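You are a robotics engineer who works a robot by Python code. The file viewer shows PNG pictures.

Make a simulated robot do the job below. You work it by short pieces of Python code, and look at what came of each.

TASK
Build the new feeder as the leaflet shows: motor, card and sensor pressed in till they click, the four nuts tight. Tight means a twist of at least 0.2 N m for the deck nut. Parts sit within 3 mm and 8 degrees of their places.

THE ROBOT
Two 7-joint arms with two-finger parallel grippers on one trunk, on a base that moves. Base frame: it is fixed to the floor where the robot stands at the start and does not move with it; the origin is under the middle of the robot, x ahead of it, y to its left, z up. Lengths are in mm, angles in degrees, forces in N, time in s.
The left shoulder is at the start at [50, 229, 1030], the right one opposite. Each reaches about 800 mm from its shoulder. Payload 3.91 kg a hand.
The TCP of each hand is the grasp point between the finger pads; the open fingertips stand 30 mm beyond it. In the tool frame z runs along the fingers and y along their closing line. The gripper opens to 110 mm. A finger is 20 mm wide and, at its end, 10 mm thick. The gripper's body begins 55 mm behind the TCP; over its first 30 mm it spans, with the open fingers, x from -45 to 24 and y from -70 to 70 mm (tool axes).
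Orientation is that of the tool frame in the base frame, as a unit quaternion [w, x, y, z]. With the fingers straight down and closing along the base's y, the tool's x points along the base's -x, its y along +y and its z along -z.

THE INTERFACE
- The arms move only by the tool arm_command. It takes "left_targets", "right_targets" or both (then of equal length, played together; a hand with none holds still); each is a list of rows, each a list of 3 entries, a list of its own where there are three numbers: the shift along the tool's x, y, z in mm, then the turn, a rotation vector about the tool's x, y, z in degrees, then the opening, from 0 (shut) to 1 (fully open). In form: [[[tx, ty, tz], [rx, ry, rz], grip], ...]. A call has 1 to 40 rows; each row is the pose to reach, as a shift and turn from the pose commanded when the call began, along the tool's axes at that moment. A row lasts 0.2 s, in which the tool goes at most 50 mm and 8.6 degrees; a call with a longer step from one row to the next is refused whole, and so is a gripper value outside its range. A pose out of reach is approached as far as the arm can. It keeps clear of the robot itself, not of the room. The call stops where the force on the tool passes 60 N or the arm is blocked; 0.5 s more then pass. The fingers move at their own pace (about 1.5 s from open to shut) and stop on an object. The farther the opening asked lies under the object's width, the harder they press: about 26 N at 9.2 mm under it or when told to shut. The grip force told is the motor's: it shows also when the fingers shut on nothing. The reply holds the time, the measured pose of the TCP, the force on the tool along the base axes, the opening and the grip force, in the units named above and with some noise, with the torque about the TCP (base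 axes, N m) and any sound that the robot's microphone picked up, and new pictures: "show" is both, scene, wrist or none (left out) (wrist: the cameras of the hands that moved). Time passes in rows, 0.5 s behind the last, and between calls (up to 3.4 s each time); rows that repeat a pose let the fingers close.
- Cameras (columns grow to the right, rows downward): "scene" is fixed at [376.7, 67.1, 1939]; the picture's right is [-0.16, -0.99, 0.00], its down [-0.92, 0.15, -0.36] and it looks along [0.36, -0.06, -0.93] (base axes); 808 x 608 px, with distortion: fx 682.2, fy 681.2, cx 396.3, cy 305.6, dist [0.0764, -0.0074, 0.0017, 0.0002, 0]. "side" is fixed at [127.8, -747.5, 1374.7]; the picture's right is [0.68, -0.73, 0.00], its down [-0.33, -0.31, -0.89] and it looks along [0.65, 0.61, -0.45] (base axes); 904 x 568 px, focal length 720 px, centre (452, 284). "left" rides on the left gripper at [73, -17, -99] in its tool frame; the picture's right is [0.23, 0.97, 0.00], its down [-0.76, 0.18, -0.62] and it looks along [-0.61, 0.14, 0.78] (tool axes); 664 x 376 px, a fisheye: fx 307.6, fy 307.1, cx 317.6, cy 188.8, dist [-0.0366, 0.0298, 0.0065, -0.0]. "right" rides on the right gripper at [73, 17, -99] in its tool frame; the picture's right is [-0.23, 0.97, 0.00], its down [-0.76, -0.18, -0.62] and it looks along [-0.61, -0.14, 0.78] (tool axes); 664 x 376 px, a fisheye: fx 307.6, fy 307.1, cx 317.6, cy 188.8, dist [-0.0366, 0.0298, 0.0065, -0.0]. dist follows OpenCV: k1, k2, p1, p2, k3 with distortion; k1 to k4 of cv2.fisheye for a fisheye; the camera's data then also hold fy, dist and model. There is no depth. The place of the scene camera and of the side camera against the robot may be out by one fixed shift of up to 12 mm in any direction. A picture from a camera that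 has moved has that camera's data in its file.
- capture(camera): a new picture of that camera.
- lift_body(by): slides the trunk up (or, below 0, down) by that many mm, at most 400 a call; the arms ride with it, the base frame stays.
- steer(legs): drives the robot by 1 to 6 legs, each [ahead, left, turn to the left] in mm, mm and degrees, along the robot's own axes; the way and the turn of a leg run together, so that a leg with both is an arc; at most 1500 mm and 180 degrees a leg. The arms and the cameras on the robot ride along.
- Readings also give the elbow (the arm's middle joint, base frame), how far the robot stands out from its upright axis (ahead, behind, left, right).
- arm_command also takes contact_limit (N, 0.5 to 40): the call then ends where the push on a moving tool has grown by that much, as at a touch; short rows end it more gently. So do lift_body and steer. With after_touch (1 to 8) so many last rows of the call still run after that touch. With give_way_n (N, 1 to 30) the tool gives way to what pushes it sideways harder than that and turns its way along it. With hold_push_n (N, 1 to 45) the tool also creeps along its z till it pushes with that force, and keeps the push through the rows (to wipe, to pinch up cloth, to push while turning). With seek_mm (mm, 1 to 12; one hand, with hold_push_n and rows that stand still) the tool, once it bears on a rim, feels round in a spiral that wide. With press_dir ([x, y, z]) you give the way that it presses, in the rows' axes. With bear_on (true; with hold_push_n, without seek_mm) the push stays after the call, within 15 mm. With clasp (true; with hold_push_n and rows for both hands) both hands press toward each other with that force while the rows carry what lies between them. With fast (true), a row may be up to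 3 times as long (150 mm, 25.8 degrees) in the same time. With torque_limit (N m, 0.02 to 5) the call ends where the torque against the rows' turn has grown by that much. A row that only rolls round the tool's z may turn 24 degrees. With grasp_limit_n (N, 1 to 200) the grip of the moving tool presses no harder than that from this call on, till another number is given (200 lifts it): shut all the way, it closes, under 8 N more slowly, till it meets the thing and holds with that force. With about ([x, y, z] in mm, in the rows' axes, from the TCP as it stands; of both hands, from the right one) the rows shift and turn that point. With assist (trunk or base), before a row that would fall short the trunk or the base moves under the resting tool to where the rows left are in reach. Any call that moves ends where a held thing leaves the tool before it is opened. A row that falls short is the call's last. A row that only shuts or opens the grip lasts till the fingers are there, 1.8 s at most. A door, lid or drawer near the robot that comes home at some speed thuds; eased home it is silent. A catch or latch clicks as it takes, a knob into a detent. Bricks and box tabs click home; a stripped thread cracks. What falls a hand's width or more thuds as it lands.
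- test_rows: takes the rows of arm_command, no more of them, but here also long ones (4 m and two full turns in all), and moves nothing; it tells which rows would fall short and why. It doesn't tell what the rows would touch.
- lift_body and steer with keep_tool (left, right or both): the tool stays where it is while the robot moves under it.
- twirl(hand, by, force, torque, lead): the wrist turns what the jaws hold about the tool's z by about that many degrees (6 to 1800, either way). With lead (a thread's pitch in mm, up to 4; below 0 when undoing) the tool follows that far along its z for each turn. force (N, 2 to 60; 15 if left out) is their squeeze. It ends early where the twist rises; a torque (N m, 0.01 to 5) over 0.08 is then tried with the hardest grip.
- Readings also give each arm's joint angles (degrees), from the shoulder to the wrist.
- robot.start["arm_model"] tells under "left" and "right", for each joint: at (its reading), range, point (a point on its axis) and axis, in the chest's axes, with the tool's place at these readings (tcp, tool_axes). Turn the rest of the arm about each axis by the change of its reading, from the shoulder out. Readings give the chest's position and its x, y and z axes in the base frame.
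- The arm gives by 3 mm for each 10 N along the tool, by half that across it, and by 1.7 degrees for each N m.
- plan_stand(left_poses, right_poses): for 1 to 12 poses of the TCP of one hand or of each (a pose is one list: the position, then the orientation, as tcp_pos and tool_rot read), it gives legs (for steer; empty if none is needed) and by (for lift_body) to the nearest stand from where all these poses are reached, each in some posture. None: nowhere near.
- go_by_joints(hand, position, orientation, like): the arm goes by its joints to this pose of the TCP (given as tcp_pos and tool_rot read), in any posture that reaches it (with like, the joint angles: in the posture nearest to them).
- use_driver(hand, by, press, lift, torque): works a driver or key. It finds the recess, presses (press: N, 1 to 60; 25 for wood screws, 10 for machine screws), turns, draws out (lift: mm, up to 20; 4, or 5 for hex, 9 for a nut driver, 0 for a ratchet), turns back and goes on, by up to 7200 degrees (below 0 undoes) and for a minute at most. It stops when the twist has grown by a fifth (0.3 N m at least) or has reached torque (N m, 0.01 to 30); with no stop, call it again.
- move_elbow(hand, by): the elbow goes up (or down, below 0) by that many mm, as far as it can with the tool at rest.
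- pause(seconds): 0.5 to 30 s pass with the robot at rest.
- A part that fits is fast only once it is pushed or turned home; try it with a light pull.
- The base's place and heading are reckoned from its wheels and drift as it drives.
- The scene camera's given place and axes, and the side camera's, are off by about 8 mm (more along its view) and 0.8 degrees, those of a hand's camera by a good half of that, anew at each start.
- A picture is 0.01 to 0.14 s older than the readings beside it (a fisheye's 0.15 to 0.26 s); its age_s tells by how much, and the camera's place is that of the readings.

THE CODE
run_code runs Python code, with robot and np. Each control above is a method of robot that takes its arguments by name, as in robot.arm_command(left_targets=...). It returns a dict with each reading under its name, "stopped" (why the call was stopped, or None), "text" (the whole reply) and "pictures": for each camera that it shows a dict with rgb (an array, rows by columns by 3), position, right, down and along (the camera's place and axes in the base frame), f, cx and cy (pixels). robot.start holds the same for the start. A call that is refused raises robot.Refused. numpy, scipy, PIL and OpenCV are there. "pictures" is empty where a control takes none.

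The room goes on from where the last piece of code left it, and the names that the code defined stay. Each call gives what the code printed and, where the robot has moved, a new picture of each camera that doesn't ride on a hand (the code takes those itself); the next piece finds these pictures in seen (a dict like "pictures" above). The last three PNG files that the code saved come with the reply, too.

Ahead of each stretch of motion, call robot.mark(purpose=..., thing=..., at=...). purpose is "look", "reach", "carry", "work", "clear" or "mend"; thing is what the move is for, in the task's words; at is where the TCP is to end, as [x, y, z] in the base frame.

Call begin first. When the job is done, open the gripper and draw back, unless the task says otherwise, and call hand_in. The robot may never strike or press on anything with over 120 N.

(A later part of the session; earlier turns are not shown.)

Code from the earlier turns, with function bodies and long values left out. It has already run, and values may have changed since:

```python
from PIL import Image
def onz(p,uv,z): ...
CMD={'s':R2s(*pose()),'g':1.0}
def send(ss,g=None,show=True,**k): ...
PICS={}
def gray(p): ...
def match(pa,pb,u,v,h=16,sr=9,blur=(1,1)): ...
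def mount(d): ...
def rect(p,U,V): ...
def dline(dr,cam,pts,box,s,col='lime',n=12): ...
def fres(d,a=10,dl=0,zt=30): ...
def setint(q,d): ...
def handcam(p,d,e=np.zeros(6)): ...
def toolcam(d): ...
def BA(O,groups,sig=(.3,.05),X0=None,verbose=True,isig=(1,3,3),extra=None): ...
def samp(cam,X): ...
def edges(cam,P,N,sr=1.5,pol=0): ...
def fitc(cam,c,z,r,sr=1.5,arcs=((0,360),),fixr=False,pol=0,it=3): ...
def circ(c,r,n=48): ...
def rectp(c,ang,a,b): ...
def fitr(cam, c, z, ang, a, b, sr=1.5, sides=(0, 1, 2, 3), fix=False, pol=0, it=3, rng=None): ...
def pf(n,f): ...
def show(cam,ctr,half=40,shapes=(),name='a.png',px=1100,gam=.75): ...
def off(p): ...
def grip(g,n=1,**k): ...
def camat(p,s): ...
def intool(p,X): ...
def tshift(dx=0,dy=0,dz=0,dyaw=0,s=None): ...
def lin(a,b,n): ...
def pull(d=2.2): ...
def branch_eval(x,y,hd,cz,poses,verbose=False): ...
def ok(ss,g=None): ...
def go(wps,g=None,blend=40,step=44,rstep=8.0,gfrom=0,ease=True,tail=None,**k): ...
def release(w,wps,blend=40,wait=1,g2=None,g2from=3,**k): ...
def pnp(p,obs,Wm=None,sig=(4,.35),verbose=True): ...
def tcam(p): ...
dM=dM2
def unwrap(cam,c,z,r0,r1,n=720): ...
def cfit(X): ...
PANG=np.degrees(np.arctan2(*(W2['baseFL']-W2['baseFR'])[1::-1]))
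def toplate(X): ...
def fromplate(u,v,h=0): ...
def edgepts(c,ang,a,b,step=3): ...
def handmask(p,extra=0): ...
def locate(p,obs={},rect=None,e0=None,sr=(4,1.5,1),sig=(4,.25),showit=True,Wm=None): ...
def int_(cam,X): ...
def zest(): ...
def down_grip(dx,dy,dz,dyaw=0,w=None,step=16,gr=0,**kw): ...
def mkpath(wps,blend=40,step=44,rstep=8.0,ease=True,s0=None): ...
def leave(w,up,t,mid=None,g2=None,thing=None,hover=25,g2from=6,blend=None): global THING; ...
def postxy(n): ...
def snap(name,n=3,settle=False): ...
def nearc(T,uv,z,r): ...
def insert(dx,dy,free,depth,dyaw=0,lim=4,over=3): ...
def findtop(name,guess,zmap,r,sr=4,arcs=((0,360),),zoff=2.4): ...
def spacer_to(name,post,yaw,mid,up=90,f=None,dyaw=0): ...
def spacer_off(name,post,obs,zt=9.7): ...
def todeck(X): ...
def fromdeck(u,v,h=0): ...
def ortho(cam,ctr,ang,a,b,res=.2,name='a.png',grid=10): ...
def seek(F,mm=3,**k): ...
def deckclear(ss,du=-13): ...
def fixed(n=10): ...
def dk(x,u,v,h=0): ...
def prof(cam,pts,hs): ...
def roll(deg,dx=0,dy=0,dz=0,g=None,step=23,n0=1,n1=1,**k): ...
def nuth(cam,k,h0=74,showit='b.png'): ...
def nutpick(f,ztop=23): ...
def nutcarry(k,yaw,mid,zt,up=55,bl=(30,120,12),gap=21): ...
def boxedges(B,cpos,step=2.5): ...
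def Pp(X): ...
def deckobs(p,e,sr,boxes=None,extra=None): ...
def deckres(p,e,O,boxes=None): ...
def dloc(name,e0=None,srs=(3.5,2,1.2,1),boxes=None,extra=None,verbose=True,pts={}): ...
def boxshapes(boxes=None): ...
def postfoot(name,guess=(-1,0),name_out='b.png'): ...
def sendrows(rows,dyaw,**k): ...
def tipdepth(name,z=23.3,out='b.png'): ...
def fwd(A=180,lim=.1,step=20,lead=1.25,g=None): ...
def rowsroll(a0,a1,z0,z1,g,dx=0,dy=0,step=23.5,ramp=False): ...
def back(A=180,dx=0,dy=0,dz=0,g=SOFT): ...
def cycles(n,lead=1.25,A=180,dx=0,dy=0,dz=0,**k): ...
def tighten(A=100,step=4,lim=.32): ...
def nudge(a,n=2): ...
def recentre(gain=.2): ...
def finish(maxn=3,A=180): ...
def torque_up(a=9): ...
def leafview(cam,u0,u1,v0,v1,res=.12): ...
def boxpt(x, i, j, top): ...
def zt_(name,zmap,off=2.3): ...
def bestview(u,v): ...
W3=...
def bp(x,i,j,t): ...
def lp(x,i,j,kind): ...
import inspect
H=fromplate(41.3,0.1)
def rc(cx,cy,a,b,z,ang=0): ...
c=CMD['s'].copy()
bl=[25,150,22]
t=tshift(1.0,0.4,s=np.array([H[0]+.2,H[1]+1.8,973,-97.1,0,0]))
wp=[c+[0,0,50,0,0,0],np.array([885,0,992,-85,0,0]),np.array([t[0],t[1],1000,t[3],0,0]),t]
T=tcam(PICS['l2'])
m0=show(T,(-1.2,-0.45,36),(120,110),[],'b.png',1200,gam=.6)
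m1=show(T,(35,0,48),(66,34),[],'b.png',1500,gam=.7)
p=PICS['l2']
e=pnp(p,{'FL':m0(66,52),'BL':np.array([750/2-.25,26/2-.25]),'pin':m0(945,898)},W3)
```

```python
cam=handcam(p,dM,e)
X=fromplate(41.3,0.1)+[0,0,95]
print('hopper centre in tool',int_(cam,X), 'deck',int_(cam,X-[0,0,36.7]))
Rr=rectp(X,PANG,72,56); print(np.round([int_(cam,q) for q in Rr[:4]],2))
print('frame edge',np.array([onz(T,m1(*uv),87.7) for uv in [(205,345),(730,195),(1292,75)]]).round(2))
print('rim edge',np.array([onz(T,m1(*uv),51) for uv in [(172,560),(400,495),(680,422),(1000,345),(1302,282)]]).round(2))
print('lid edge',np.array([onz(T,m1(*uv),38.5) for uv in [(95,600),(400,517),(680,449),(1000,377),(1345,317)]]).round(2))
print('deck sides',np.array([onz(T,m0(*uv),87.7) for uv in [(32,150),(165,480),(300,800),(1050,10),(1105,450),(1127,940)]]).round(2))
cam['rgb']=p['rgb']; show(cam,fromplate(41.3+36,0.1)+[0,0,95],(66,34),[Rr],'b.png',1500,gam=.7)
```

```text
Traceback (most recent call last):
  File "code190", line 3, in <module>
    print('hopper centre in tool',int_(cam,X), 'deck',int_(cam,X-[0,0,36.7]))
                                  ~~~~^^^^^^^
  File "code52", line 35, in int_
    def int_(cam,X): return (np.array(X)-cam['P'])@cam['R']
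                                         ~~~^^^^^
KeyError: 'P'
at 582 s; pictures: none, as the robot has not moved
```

```python
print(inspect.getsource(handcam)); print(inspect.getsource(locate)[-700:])
Tq=toolcam(dM)
Rc=np.array([cam['right'],cam['down'],cam['along']]); Rt=np.array([Tq['right'],Tq['down'],Tq['along']])
w2t=lambda X:(np.array(X)-cam['position'])@Rc.T@Rt+Tq['position']
X=fromplate(41.3,0.1)+[0,0,95]
print('hopper centre in tool',w2t(X), 'deck',w2t(X-[0,0,36.7]))
Rr=rectp(X,PANG,72,56); print(np.round(w2t(Rr[:4]),2))
print('frame edge',np.array([onz(T,m1(*uv),87.7) for uv in [(205,345),(730,195),(1292,75)]]).round(2))
print('rim edge',np.array([onz(T,m1(*uv),51) for uv in [(172,560),(400,495),(680,422),(1000,345),(1302,282)]]).round(2))
print('lid edge',np.array([onz(T,m1(*uv),38.5) for uv in [(95,600),(400,517),(680,449),(1000,377),(1345,317)]]).round(2))
print('deck sides',np.array([onz(T,m0(*uv),87.7) for uv in [(32,150),(165,480),(300,800),(1050,10),(1105,450),(1127,940)]]).round(2))
cam['rgb']=p['rgb']; show(cam,fromplate(41.3+36,0.1)+[0,0,95],(66,34),[Rr],'b.png',1500,gam=.7)
```

```text
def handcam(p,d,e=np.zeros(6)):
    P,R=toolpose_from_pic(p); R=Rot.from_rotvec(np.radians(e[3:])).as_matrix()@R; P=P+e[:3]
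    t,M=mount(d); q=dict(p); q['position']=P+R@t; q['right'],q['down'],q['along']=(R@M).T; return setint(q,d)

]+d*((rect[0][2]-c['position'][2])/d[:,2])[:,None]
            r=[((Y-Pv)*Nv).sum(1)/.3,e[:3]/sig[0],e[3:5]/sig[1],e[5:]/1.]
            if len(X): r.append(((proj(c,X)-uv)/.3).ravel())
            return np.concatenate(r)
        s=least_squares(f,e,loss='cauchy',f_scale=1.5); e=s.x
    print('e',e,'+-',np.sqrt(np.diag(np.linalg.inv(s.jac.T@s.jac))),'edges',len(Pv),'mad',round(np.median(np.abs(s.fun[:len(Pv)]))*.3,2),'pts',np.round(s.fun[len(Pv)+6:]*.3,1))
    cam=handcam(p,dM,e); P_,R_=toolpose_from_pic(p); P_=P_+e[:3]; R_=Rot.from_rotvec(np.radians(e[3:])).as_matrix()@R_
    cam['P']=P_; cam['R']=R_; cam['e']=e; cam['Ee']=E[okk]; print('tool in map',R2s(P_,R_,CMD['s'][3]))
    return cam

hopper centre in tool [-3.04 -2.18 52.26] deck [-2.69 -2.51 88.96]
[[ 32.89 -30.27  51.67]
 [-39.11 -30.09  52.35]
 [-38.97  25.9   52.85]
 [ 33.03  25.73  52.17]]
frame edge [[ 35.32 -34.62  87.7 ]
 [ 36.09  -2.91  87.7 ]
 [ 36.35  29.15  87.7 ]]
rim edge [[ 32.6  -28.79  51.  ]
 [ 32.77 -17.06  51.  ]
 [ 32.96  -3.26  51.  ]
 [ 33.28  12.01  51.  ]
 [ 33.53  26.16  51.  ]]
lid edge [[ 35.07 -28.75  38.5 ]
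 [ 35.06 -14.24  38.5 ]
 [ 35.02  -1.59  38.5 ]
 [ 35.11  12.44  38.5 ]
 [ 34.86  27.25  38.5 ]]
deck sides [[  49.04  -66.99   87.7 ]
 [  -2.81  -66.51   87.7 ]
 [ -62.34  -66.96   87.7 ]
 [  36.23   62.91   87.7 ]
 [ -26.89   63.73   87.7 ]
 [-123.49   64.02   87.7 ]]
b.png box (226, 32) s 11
at 582 s; pictures: b.png
```

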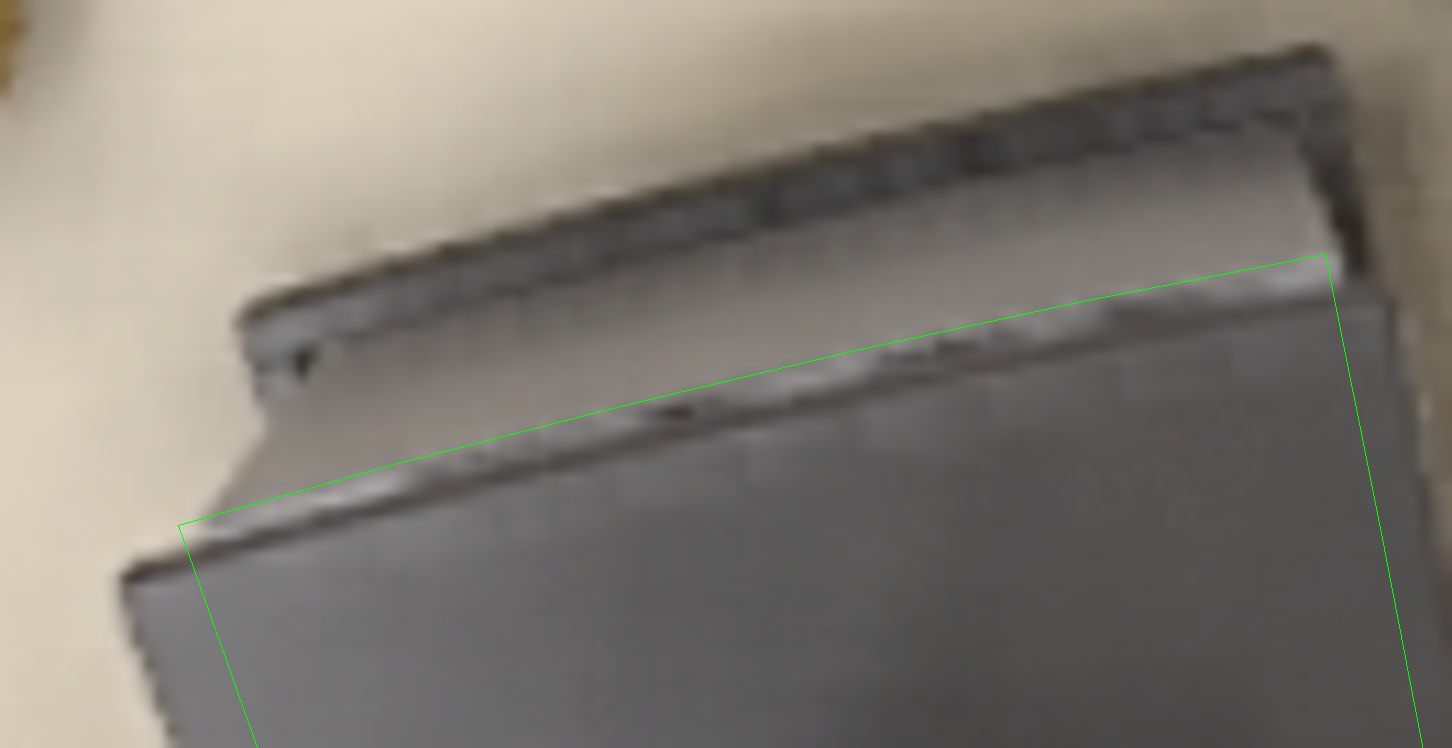

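```python
tt=tshift(-1.8,-1.15,-14); robot.mark(purpose='carry',thing='lid',at=tt[:3].tolist())
insert(-1.8,-1.15,7.5,14.5,dyaw=0.3,lim=4,over=3)
snap('l3',settle=True)
T=tcam(PICS['l3']); m0=show(T,(-1.2,-0.45,36),(120,110),[],'b.png',1200,gam=.6)
A,B=fixed(3)
show(B,fromplate(41.3,0.1)+[0,0,95],(45,35),[],'a.png',1000,gam=.6)
```

```text
t=583.7 P=[831.8 229.  962.9] yaw=-97.0 tilt=[0.34 0.3 ] F=[-0.7  1.1 -0.2] T=[-0.02 -0.01 -0.02] w=11.0 gf=26.0 q=[  77   20  -84   75 -102   88   -3] cz=1227.5 right joints allow a turn about the tool's z of: [180.0, -170.0] stopped in row 7 (right hand): the force on the tool changed by as much as was asked; the commanded pose now lies on the row's line, as far along as the tool got
STOPPED stopped in row 7 (right hand): the force on the tool changed by as much as was asked; the commanded pose now lies on the row's line, as far along as the tool got
sank 10.1 of 14.5
l3 pic [831.04 227.46 962.01 -97.     0.26  -0.39] -cmd [-0.76 -1.54 -0.89 -0.2 ] -read [-0.86 -1.54 -0.89]
b.png box (190, 26) s 5
a.png box (280, 175) s 11
at 584 s; pictures: scene, side, b.png, a.png
```

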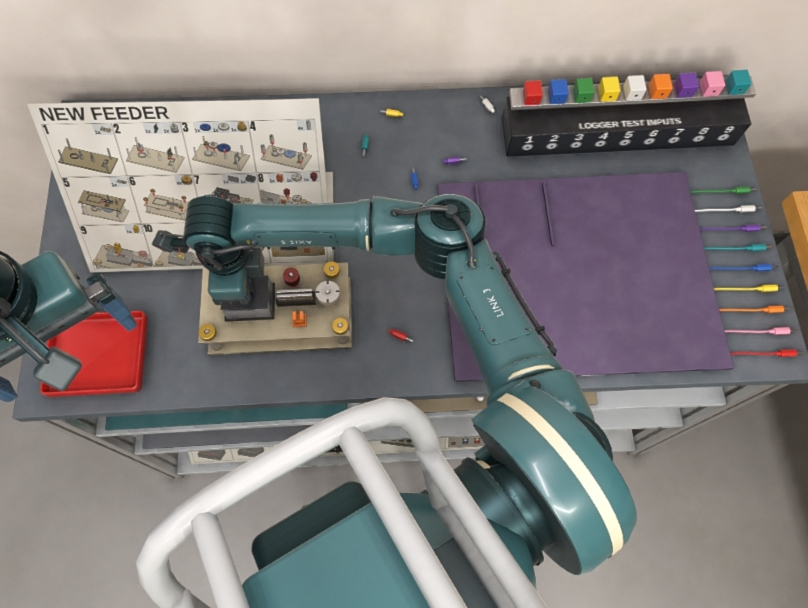

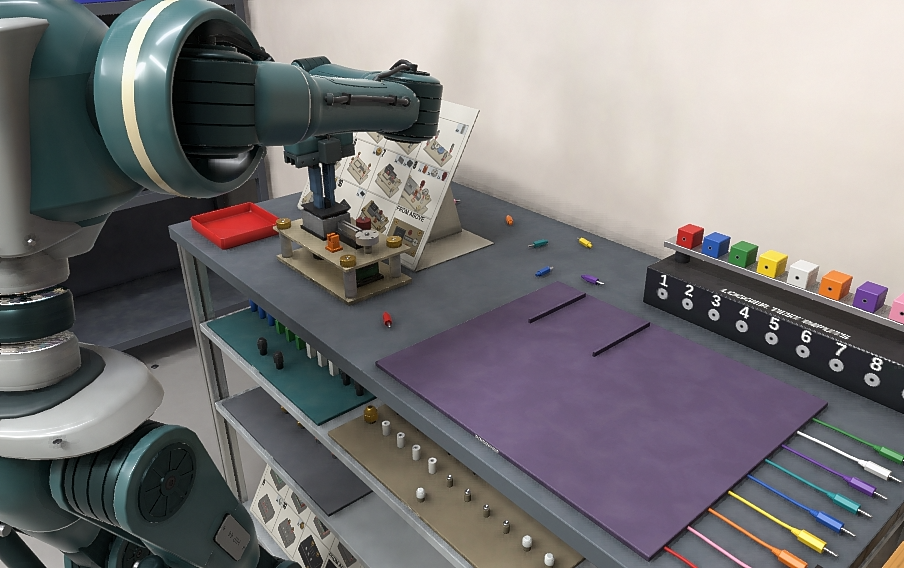

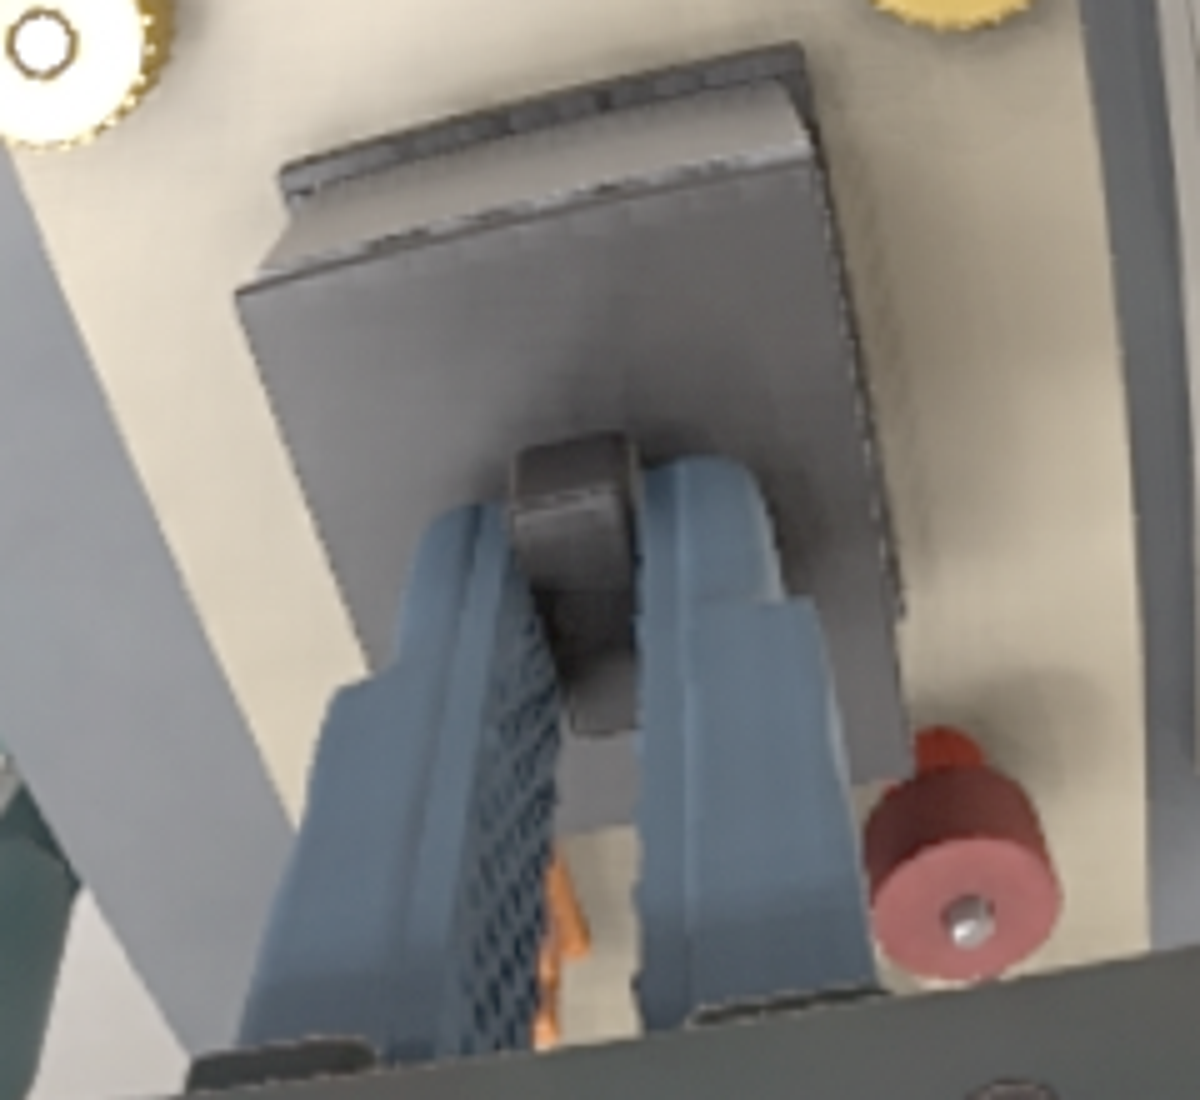

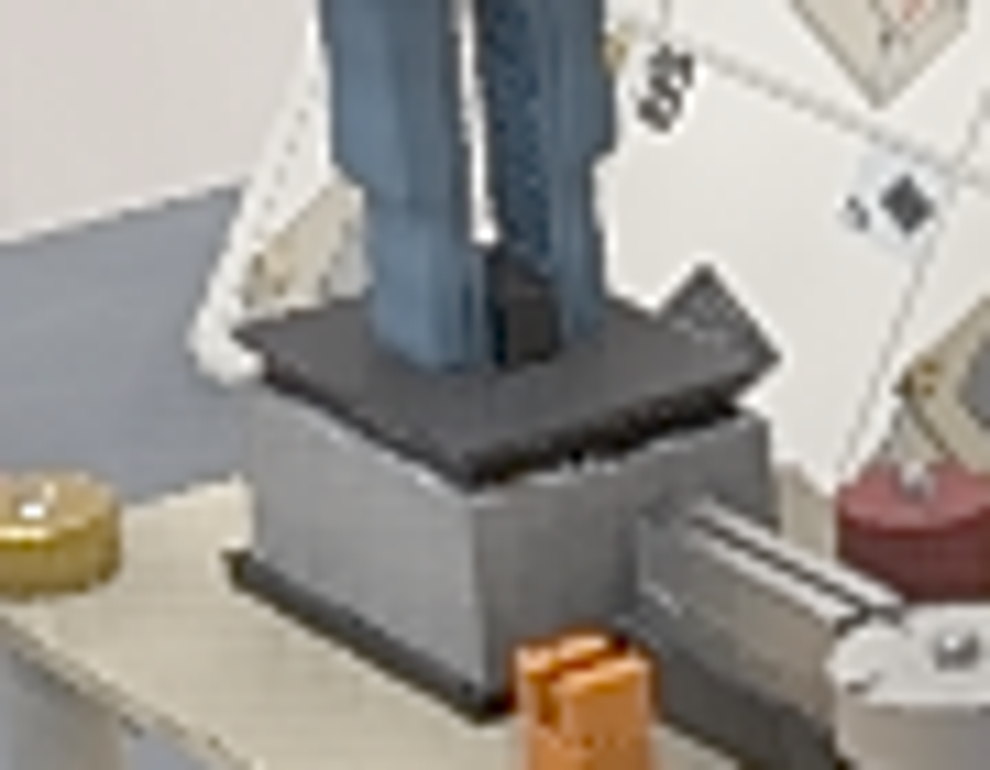

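```python
m1=show(T,(35,0,42),(66,34),[],'b.png',1500,gam=.7)
m2=show(T,(0,28,40),(40,70),[],'a.png',1200,gam=.7)
```

```text
b.png box (228, 33) s 11
a.png box (324, 50) s 8
at 584 s; pictures: b.png, a.png
```

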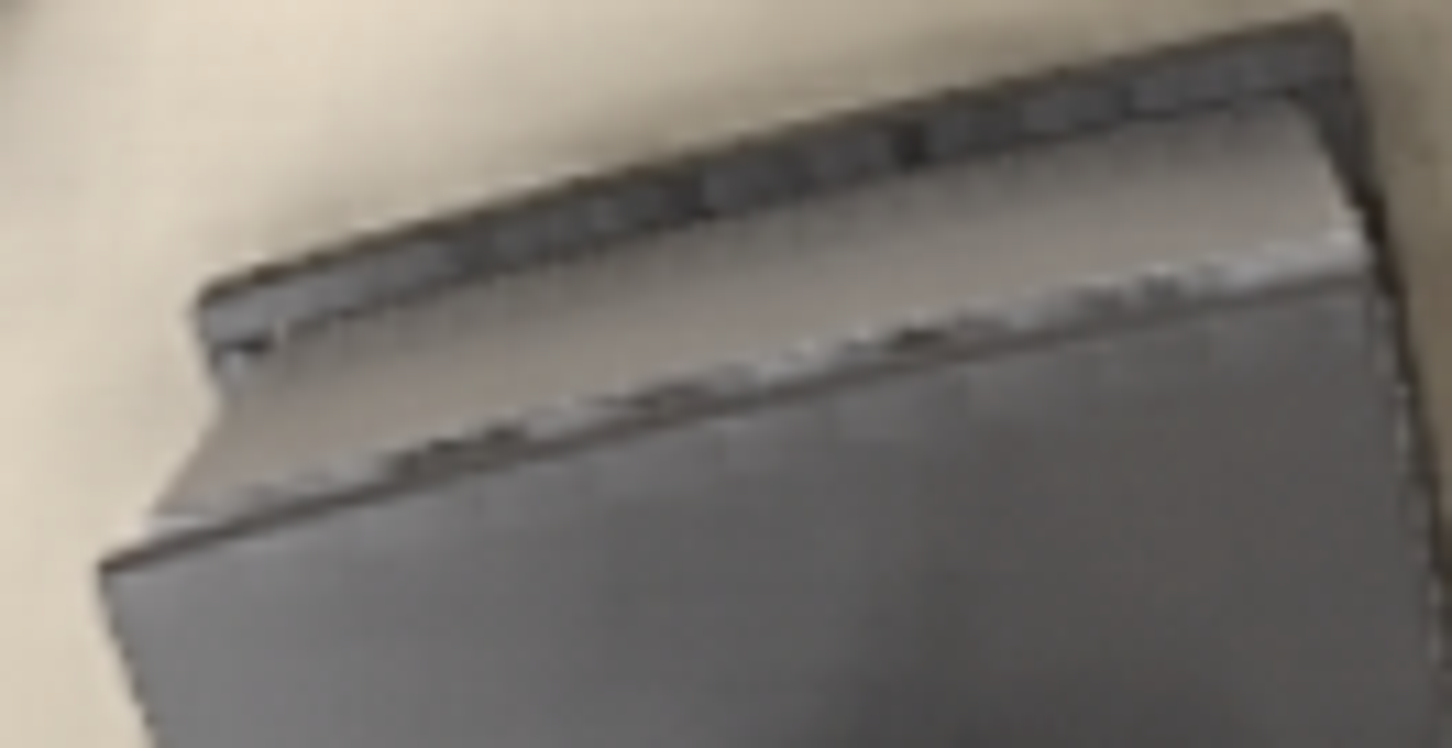

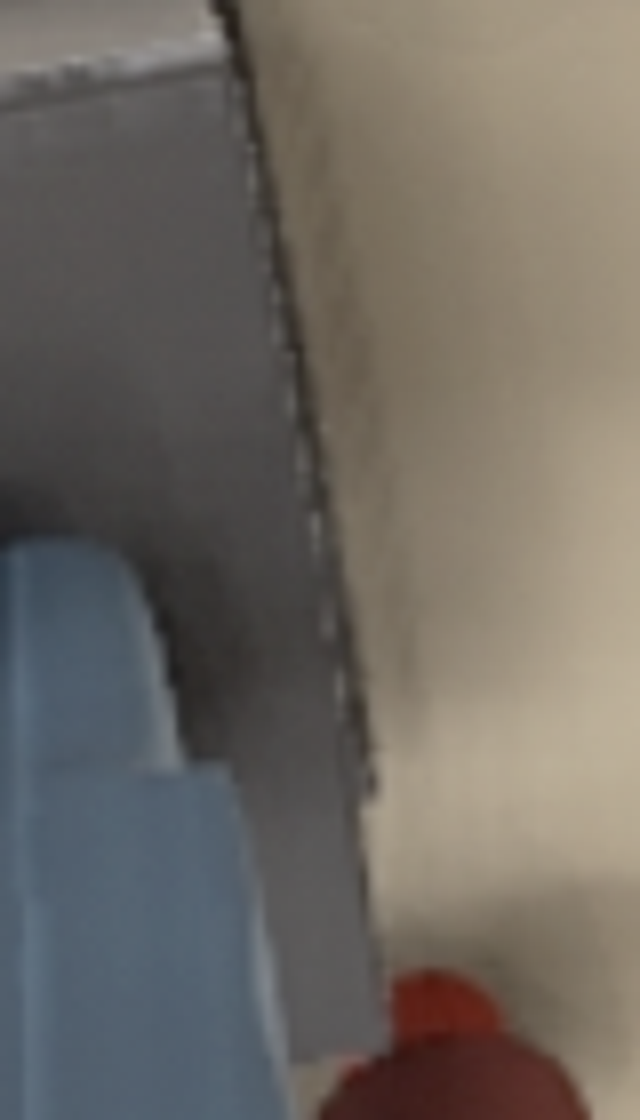

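```python
for z in (41,42,43,44):
    P=np.array([onz(T,m1(*uv),z) for uv in [(145,520),(1365,226)]]); print('rim',z,P[:,:2].round(2).tolist(),np.linalg.norm(P[0]-P[1]).round(2),P.mean(0).round(2))
for z in (35,35.5,36):
    P=np.array([onz(T,m1(*uv),z) for uv in [(98,580),(1372,298)]]); print('lid',z,P[:,:2].round(2).tolist(),np.linalg.norm(P[0]-P[1]).round(2),P.mean(0).round(2))
print('lid bottom edge',np.array([onz(T,m1(*uv),38.5) for uv in [(102,558),(700,399),(1365,268)]]).round(2))
print('rim edge',np.array([onz(T,m1(*uv),42.5) for uv in [(150,518),(350,463),(560,408),(790,350),(1060,290),(1300,238)]]).round(2))
print('frame side',np.array([onz(T,uv,75) for uv in [m1(1345,25),m2(378,790)]]).round(2),'near',np.array([onz(T,m1(*uv),75) for uv in [(195,305),(1345,30)]]).round(2))
p=PICS['l3']; e=pnp(p,{'FL':m0(43,44),'pin':m0(967,930)},W3)
```

```text
rim 41 [[35.55, -27.3], [36.23, 28.13]] 55.43 [35.89  0.41 41.  ]
rim 42 [[35.29, -27.64], [35.98, 28.18]] 55.82 [35.63  0.27 42.  ]
rim 43 [[35.03, -27.98], [35.72, 28.22]] 56.21 [35.37  0.12 43.  ]
rim 44 [[34.77, -28.32], [35.46, 28.27]] 56.59 [35.11 -0.02 44.  ]
lid 35 [[35.04, -28.23], [34.6, 27.55]] 55.78 [34.82 -0.34 35.  ]
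lid 35.5 [[34.9, -28.41], [34.46, 27.57]] 55.98 [34.68 -0.42 35.5 ]
lid 36 [[34.76, -28.59], [34.32, 27.59]] 56.19 [34.54 -0.5  36.  ]
lid bottom edge [[ 35.03 -28.96  38.5 ]
 [ 35.2   -1.14  38.5 ]
 [ 35.01  27.66  38.5 ]]
rim edge [[ 35.19 -27.55  42.5 ]
 [ 35.19 -17.79  42.5 ]
 [ 35.25  -7.9   42.5 ]
 [ 35.42   2.63  42.5 ]
 [ 35.54  14.69  42.5 ]
 [ 35.82  25.33  42.5 ]]
frame side [[ 38.73  30.82  75.  ]
 [-40.29  31.44  75.  ]] near [[ 37.96 -32.09  75.  ]
 [ 38.46  30.76  75.  ]]
pnp e [ 1.48 -1.08  0.61 -0.07 -0.07 -0.21] +- [0.45 0.54 0.4  0.35 0.35 0.18] res px [0. 0.]
at 584 s; pictures: none, as the robot has not moved
```

```python
tt=tshift(0.65,0.7,-5); robot.mark(purpose='carry',thing='lid',at=tt[:3].tolist())
z0=CMD['s'][2]; y=CMD['s'][3]+.55
a=tshift(0.7,0.75,0.6,.55); b=tshift(0.7,0.75,-8.5,.55)
r=send(lin(CMD['s'],a,2)+lin(a,b,4),contact_limit=4); CMD['s'][3:]=[y,0,0]
print('sank',z0-zest())
snap('l4',settle=True)
T=tcam(PICS['l4']); m1=show(T,(35,0,42),(66,34),[],'b.png',1500,gam=.7)
A,B=fixed(3)
show(B,fromplate(41.3,0.1)+[0,0,95],(45,35),[],'a.png',1000,gam=.6)
```

```text
t=585.6 P=[830.4 229.  961.9] yaw=-96.5 tilt=[0.42 0.22] F=[ 0.4 -0.2  0.3] T=[0.04 0.03 0.01] w=11.0 gf=25.7 q=[  77   20  -84   75 -102   88   -3] cz=1227.5 right joints allow a turn about the tool's z of: [180.0, -170.0] stopped in row 4 (right hand): the force on the tool changed by as much as was asked; the commanded pose now lies on the row's line, as far along as the tool got
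STOPPED stopped in row 4 (right hand): the force on the tool changed by as much as was asked; the commanded pose now lies on the row's line, as far along as the tool got
sank 1.0
l4 pic [832.42 228.78 961.37 -96.45   0.35  -0.45] -cmd [ 2.02 -0.22 -0.53 -0.2 ] -read [ 2.02 -0.22 -0.53]
b.png box (228, 33) s 11
a.png box (280, 175) s 11
at 586 s; pictures: scene, side, b.png, a.png
```

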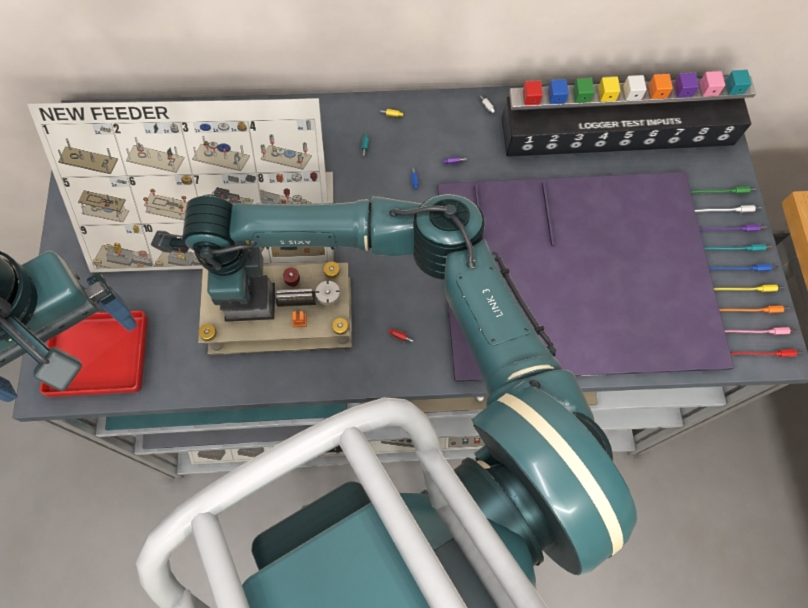

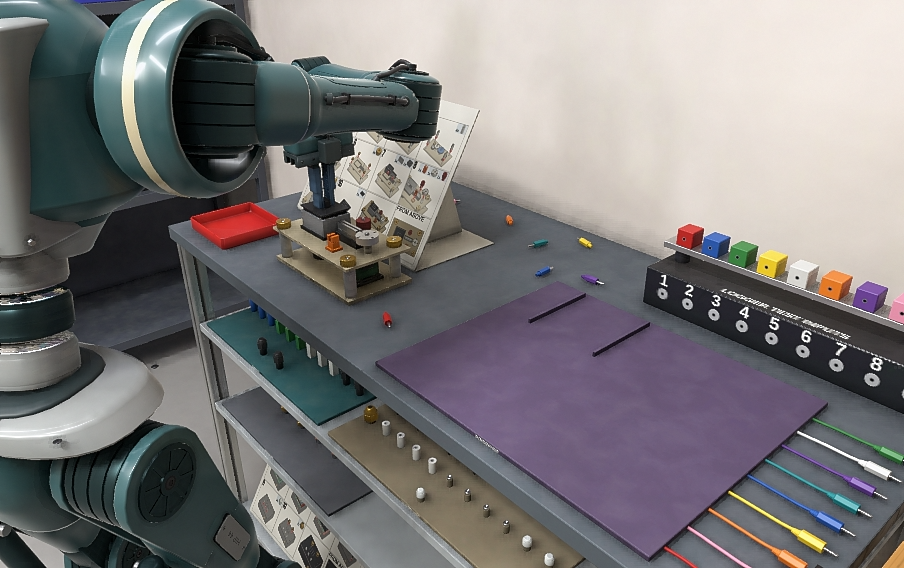

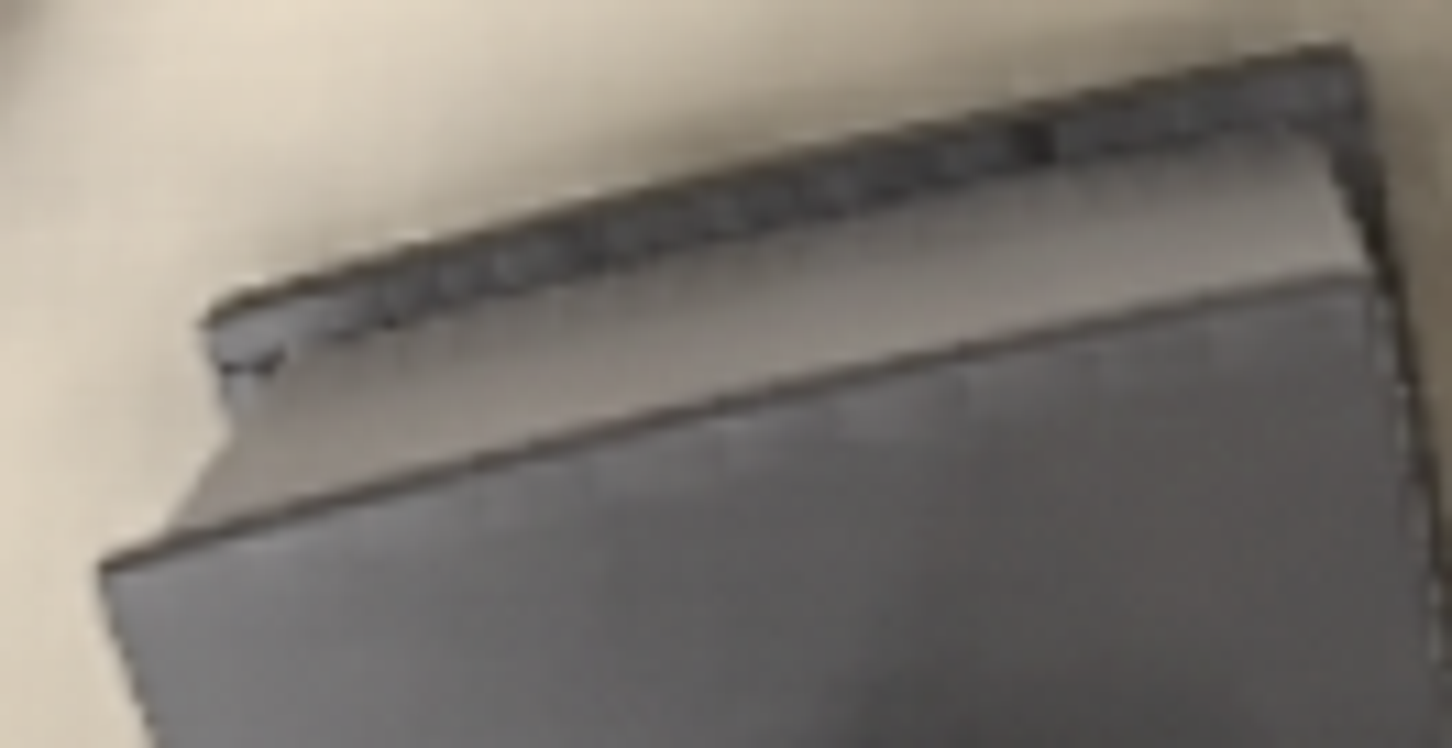

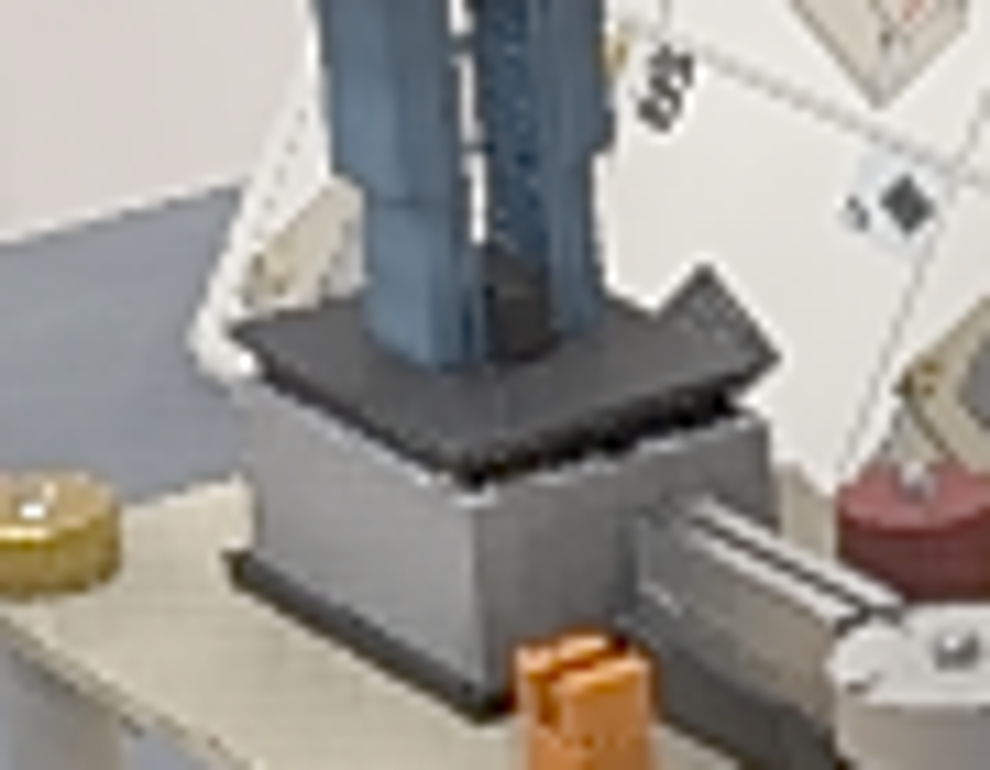

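```python
print(list(PICS.keys()))
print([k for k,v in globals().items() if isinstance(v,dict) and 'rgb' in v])
L=robot.capture(camera='left')['pictures']['left']
Image.fromarray(L['rgb']).resize((1328,752),Image.BICUBIC).save('a.png')
Image.fromarray(PICS['y3']['rgb']).crop((400,110,640,270)).resize((1440,960),Image.BICUBIC).rotate(180).save('b.png')
```

```text
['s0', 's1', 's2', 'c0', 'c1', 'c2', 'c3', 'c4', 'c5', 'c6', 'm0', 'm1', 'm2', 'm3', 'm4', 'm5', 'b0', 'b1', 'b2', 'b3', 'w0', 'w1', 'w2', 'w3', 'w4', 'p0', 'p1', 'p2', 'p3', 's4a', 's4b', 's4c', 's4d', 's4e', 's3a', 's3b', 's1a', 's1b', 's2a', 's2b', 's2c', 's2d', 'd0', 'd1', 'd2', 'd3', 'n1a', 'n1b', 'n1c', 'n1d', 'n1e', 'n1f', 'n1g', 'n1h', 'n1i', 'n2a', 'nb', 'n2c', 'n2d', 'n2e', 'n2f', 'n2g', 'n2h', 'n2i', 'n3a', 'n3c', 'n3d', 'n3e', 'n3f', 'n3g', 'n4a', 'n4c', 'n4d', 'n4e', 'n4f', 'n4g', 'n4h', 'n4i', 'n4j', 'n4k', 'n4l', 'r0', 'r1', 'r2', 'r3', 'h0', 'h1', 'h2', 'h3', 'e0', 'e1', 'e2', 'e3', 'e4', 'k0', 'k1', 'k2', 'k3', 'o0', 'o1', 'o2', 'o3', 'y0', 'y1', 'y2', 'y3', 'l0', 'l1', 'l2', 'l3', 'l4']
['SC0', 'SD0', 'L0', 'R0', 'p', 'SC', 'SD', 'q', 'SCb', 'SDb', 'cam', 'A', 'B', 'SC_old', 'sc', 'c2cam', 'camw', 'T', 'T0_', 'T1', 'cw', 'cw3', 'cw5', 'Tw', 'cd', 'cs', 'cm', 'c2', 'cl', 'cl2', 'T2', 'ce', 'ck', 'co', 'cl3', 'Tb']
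at 586 s; pictures: a.png, b.png
```

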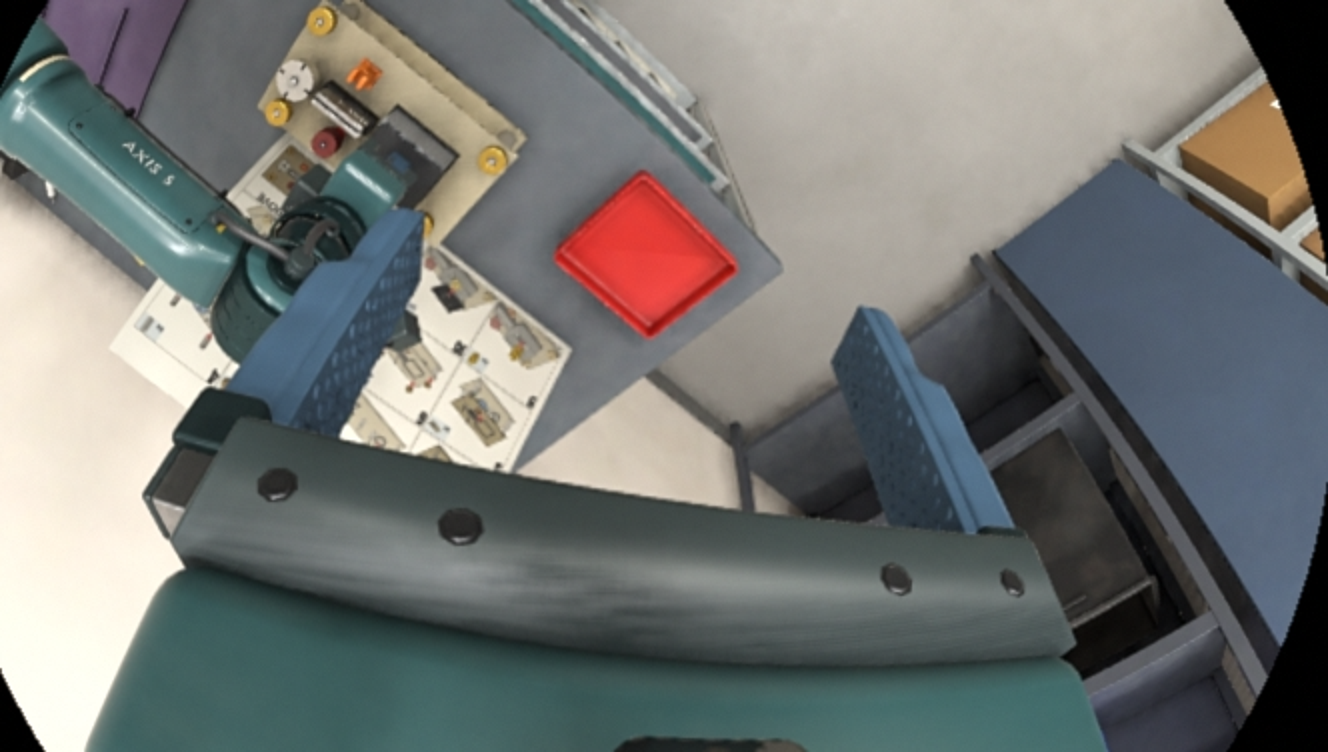

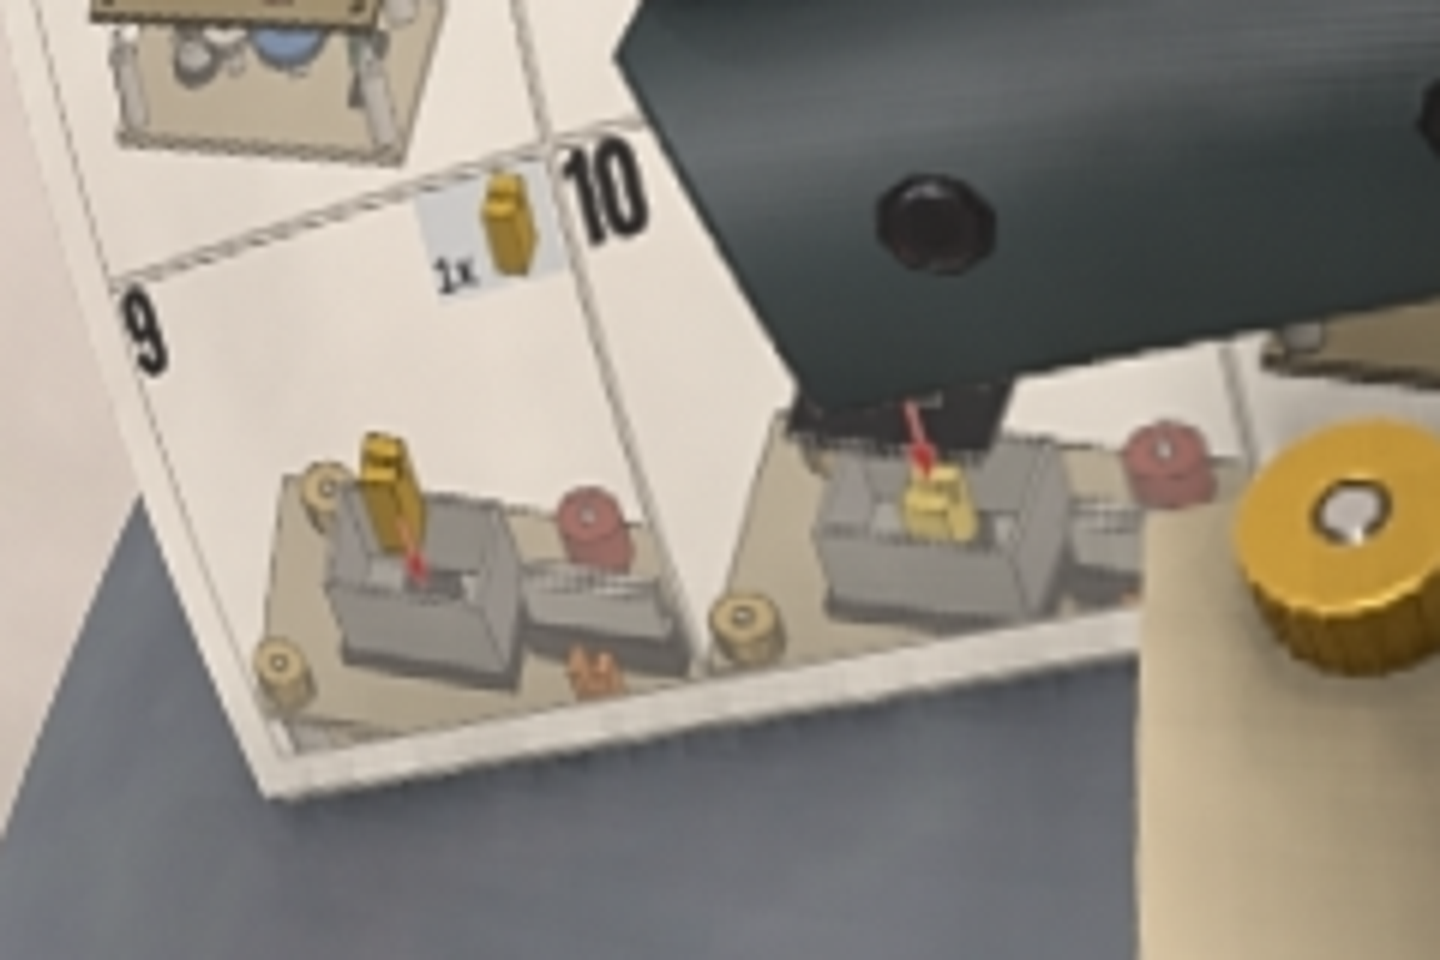

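```python
Image.fromarray(PICS['l4']['rgb']).crop((420,0,540,110)).resize((1200,1100),Image.BICUBIC).rotate(100,resample=Image.BICUBIC).save('a.png')
for n in ('l3','l4'):
    Tn=tcam(PICS[n]); 
m0=show(T,(-1.2,-0.45,36),(120,110),[],'b.png',1200,gam=.6)
# side-camera model overlay: hopper rim, lid at present and seated
A,B=fixed(6)
X=fromplate(41.3,0.1)
show(B,X+[0,0,95],(36,28),[rectp(X+[0,0,95],PANG,72,56),rectp(X+[0,0,95+7.2],PANG,72,56)],'c.png',1300,gam=.5)
```

```text
b.png box (190, 26) s 5
c.png box (289, 182) s 18
at 586 s; pictures: a.png, b.png, c.png
```

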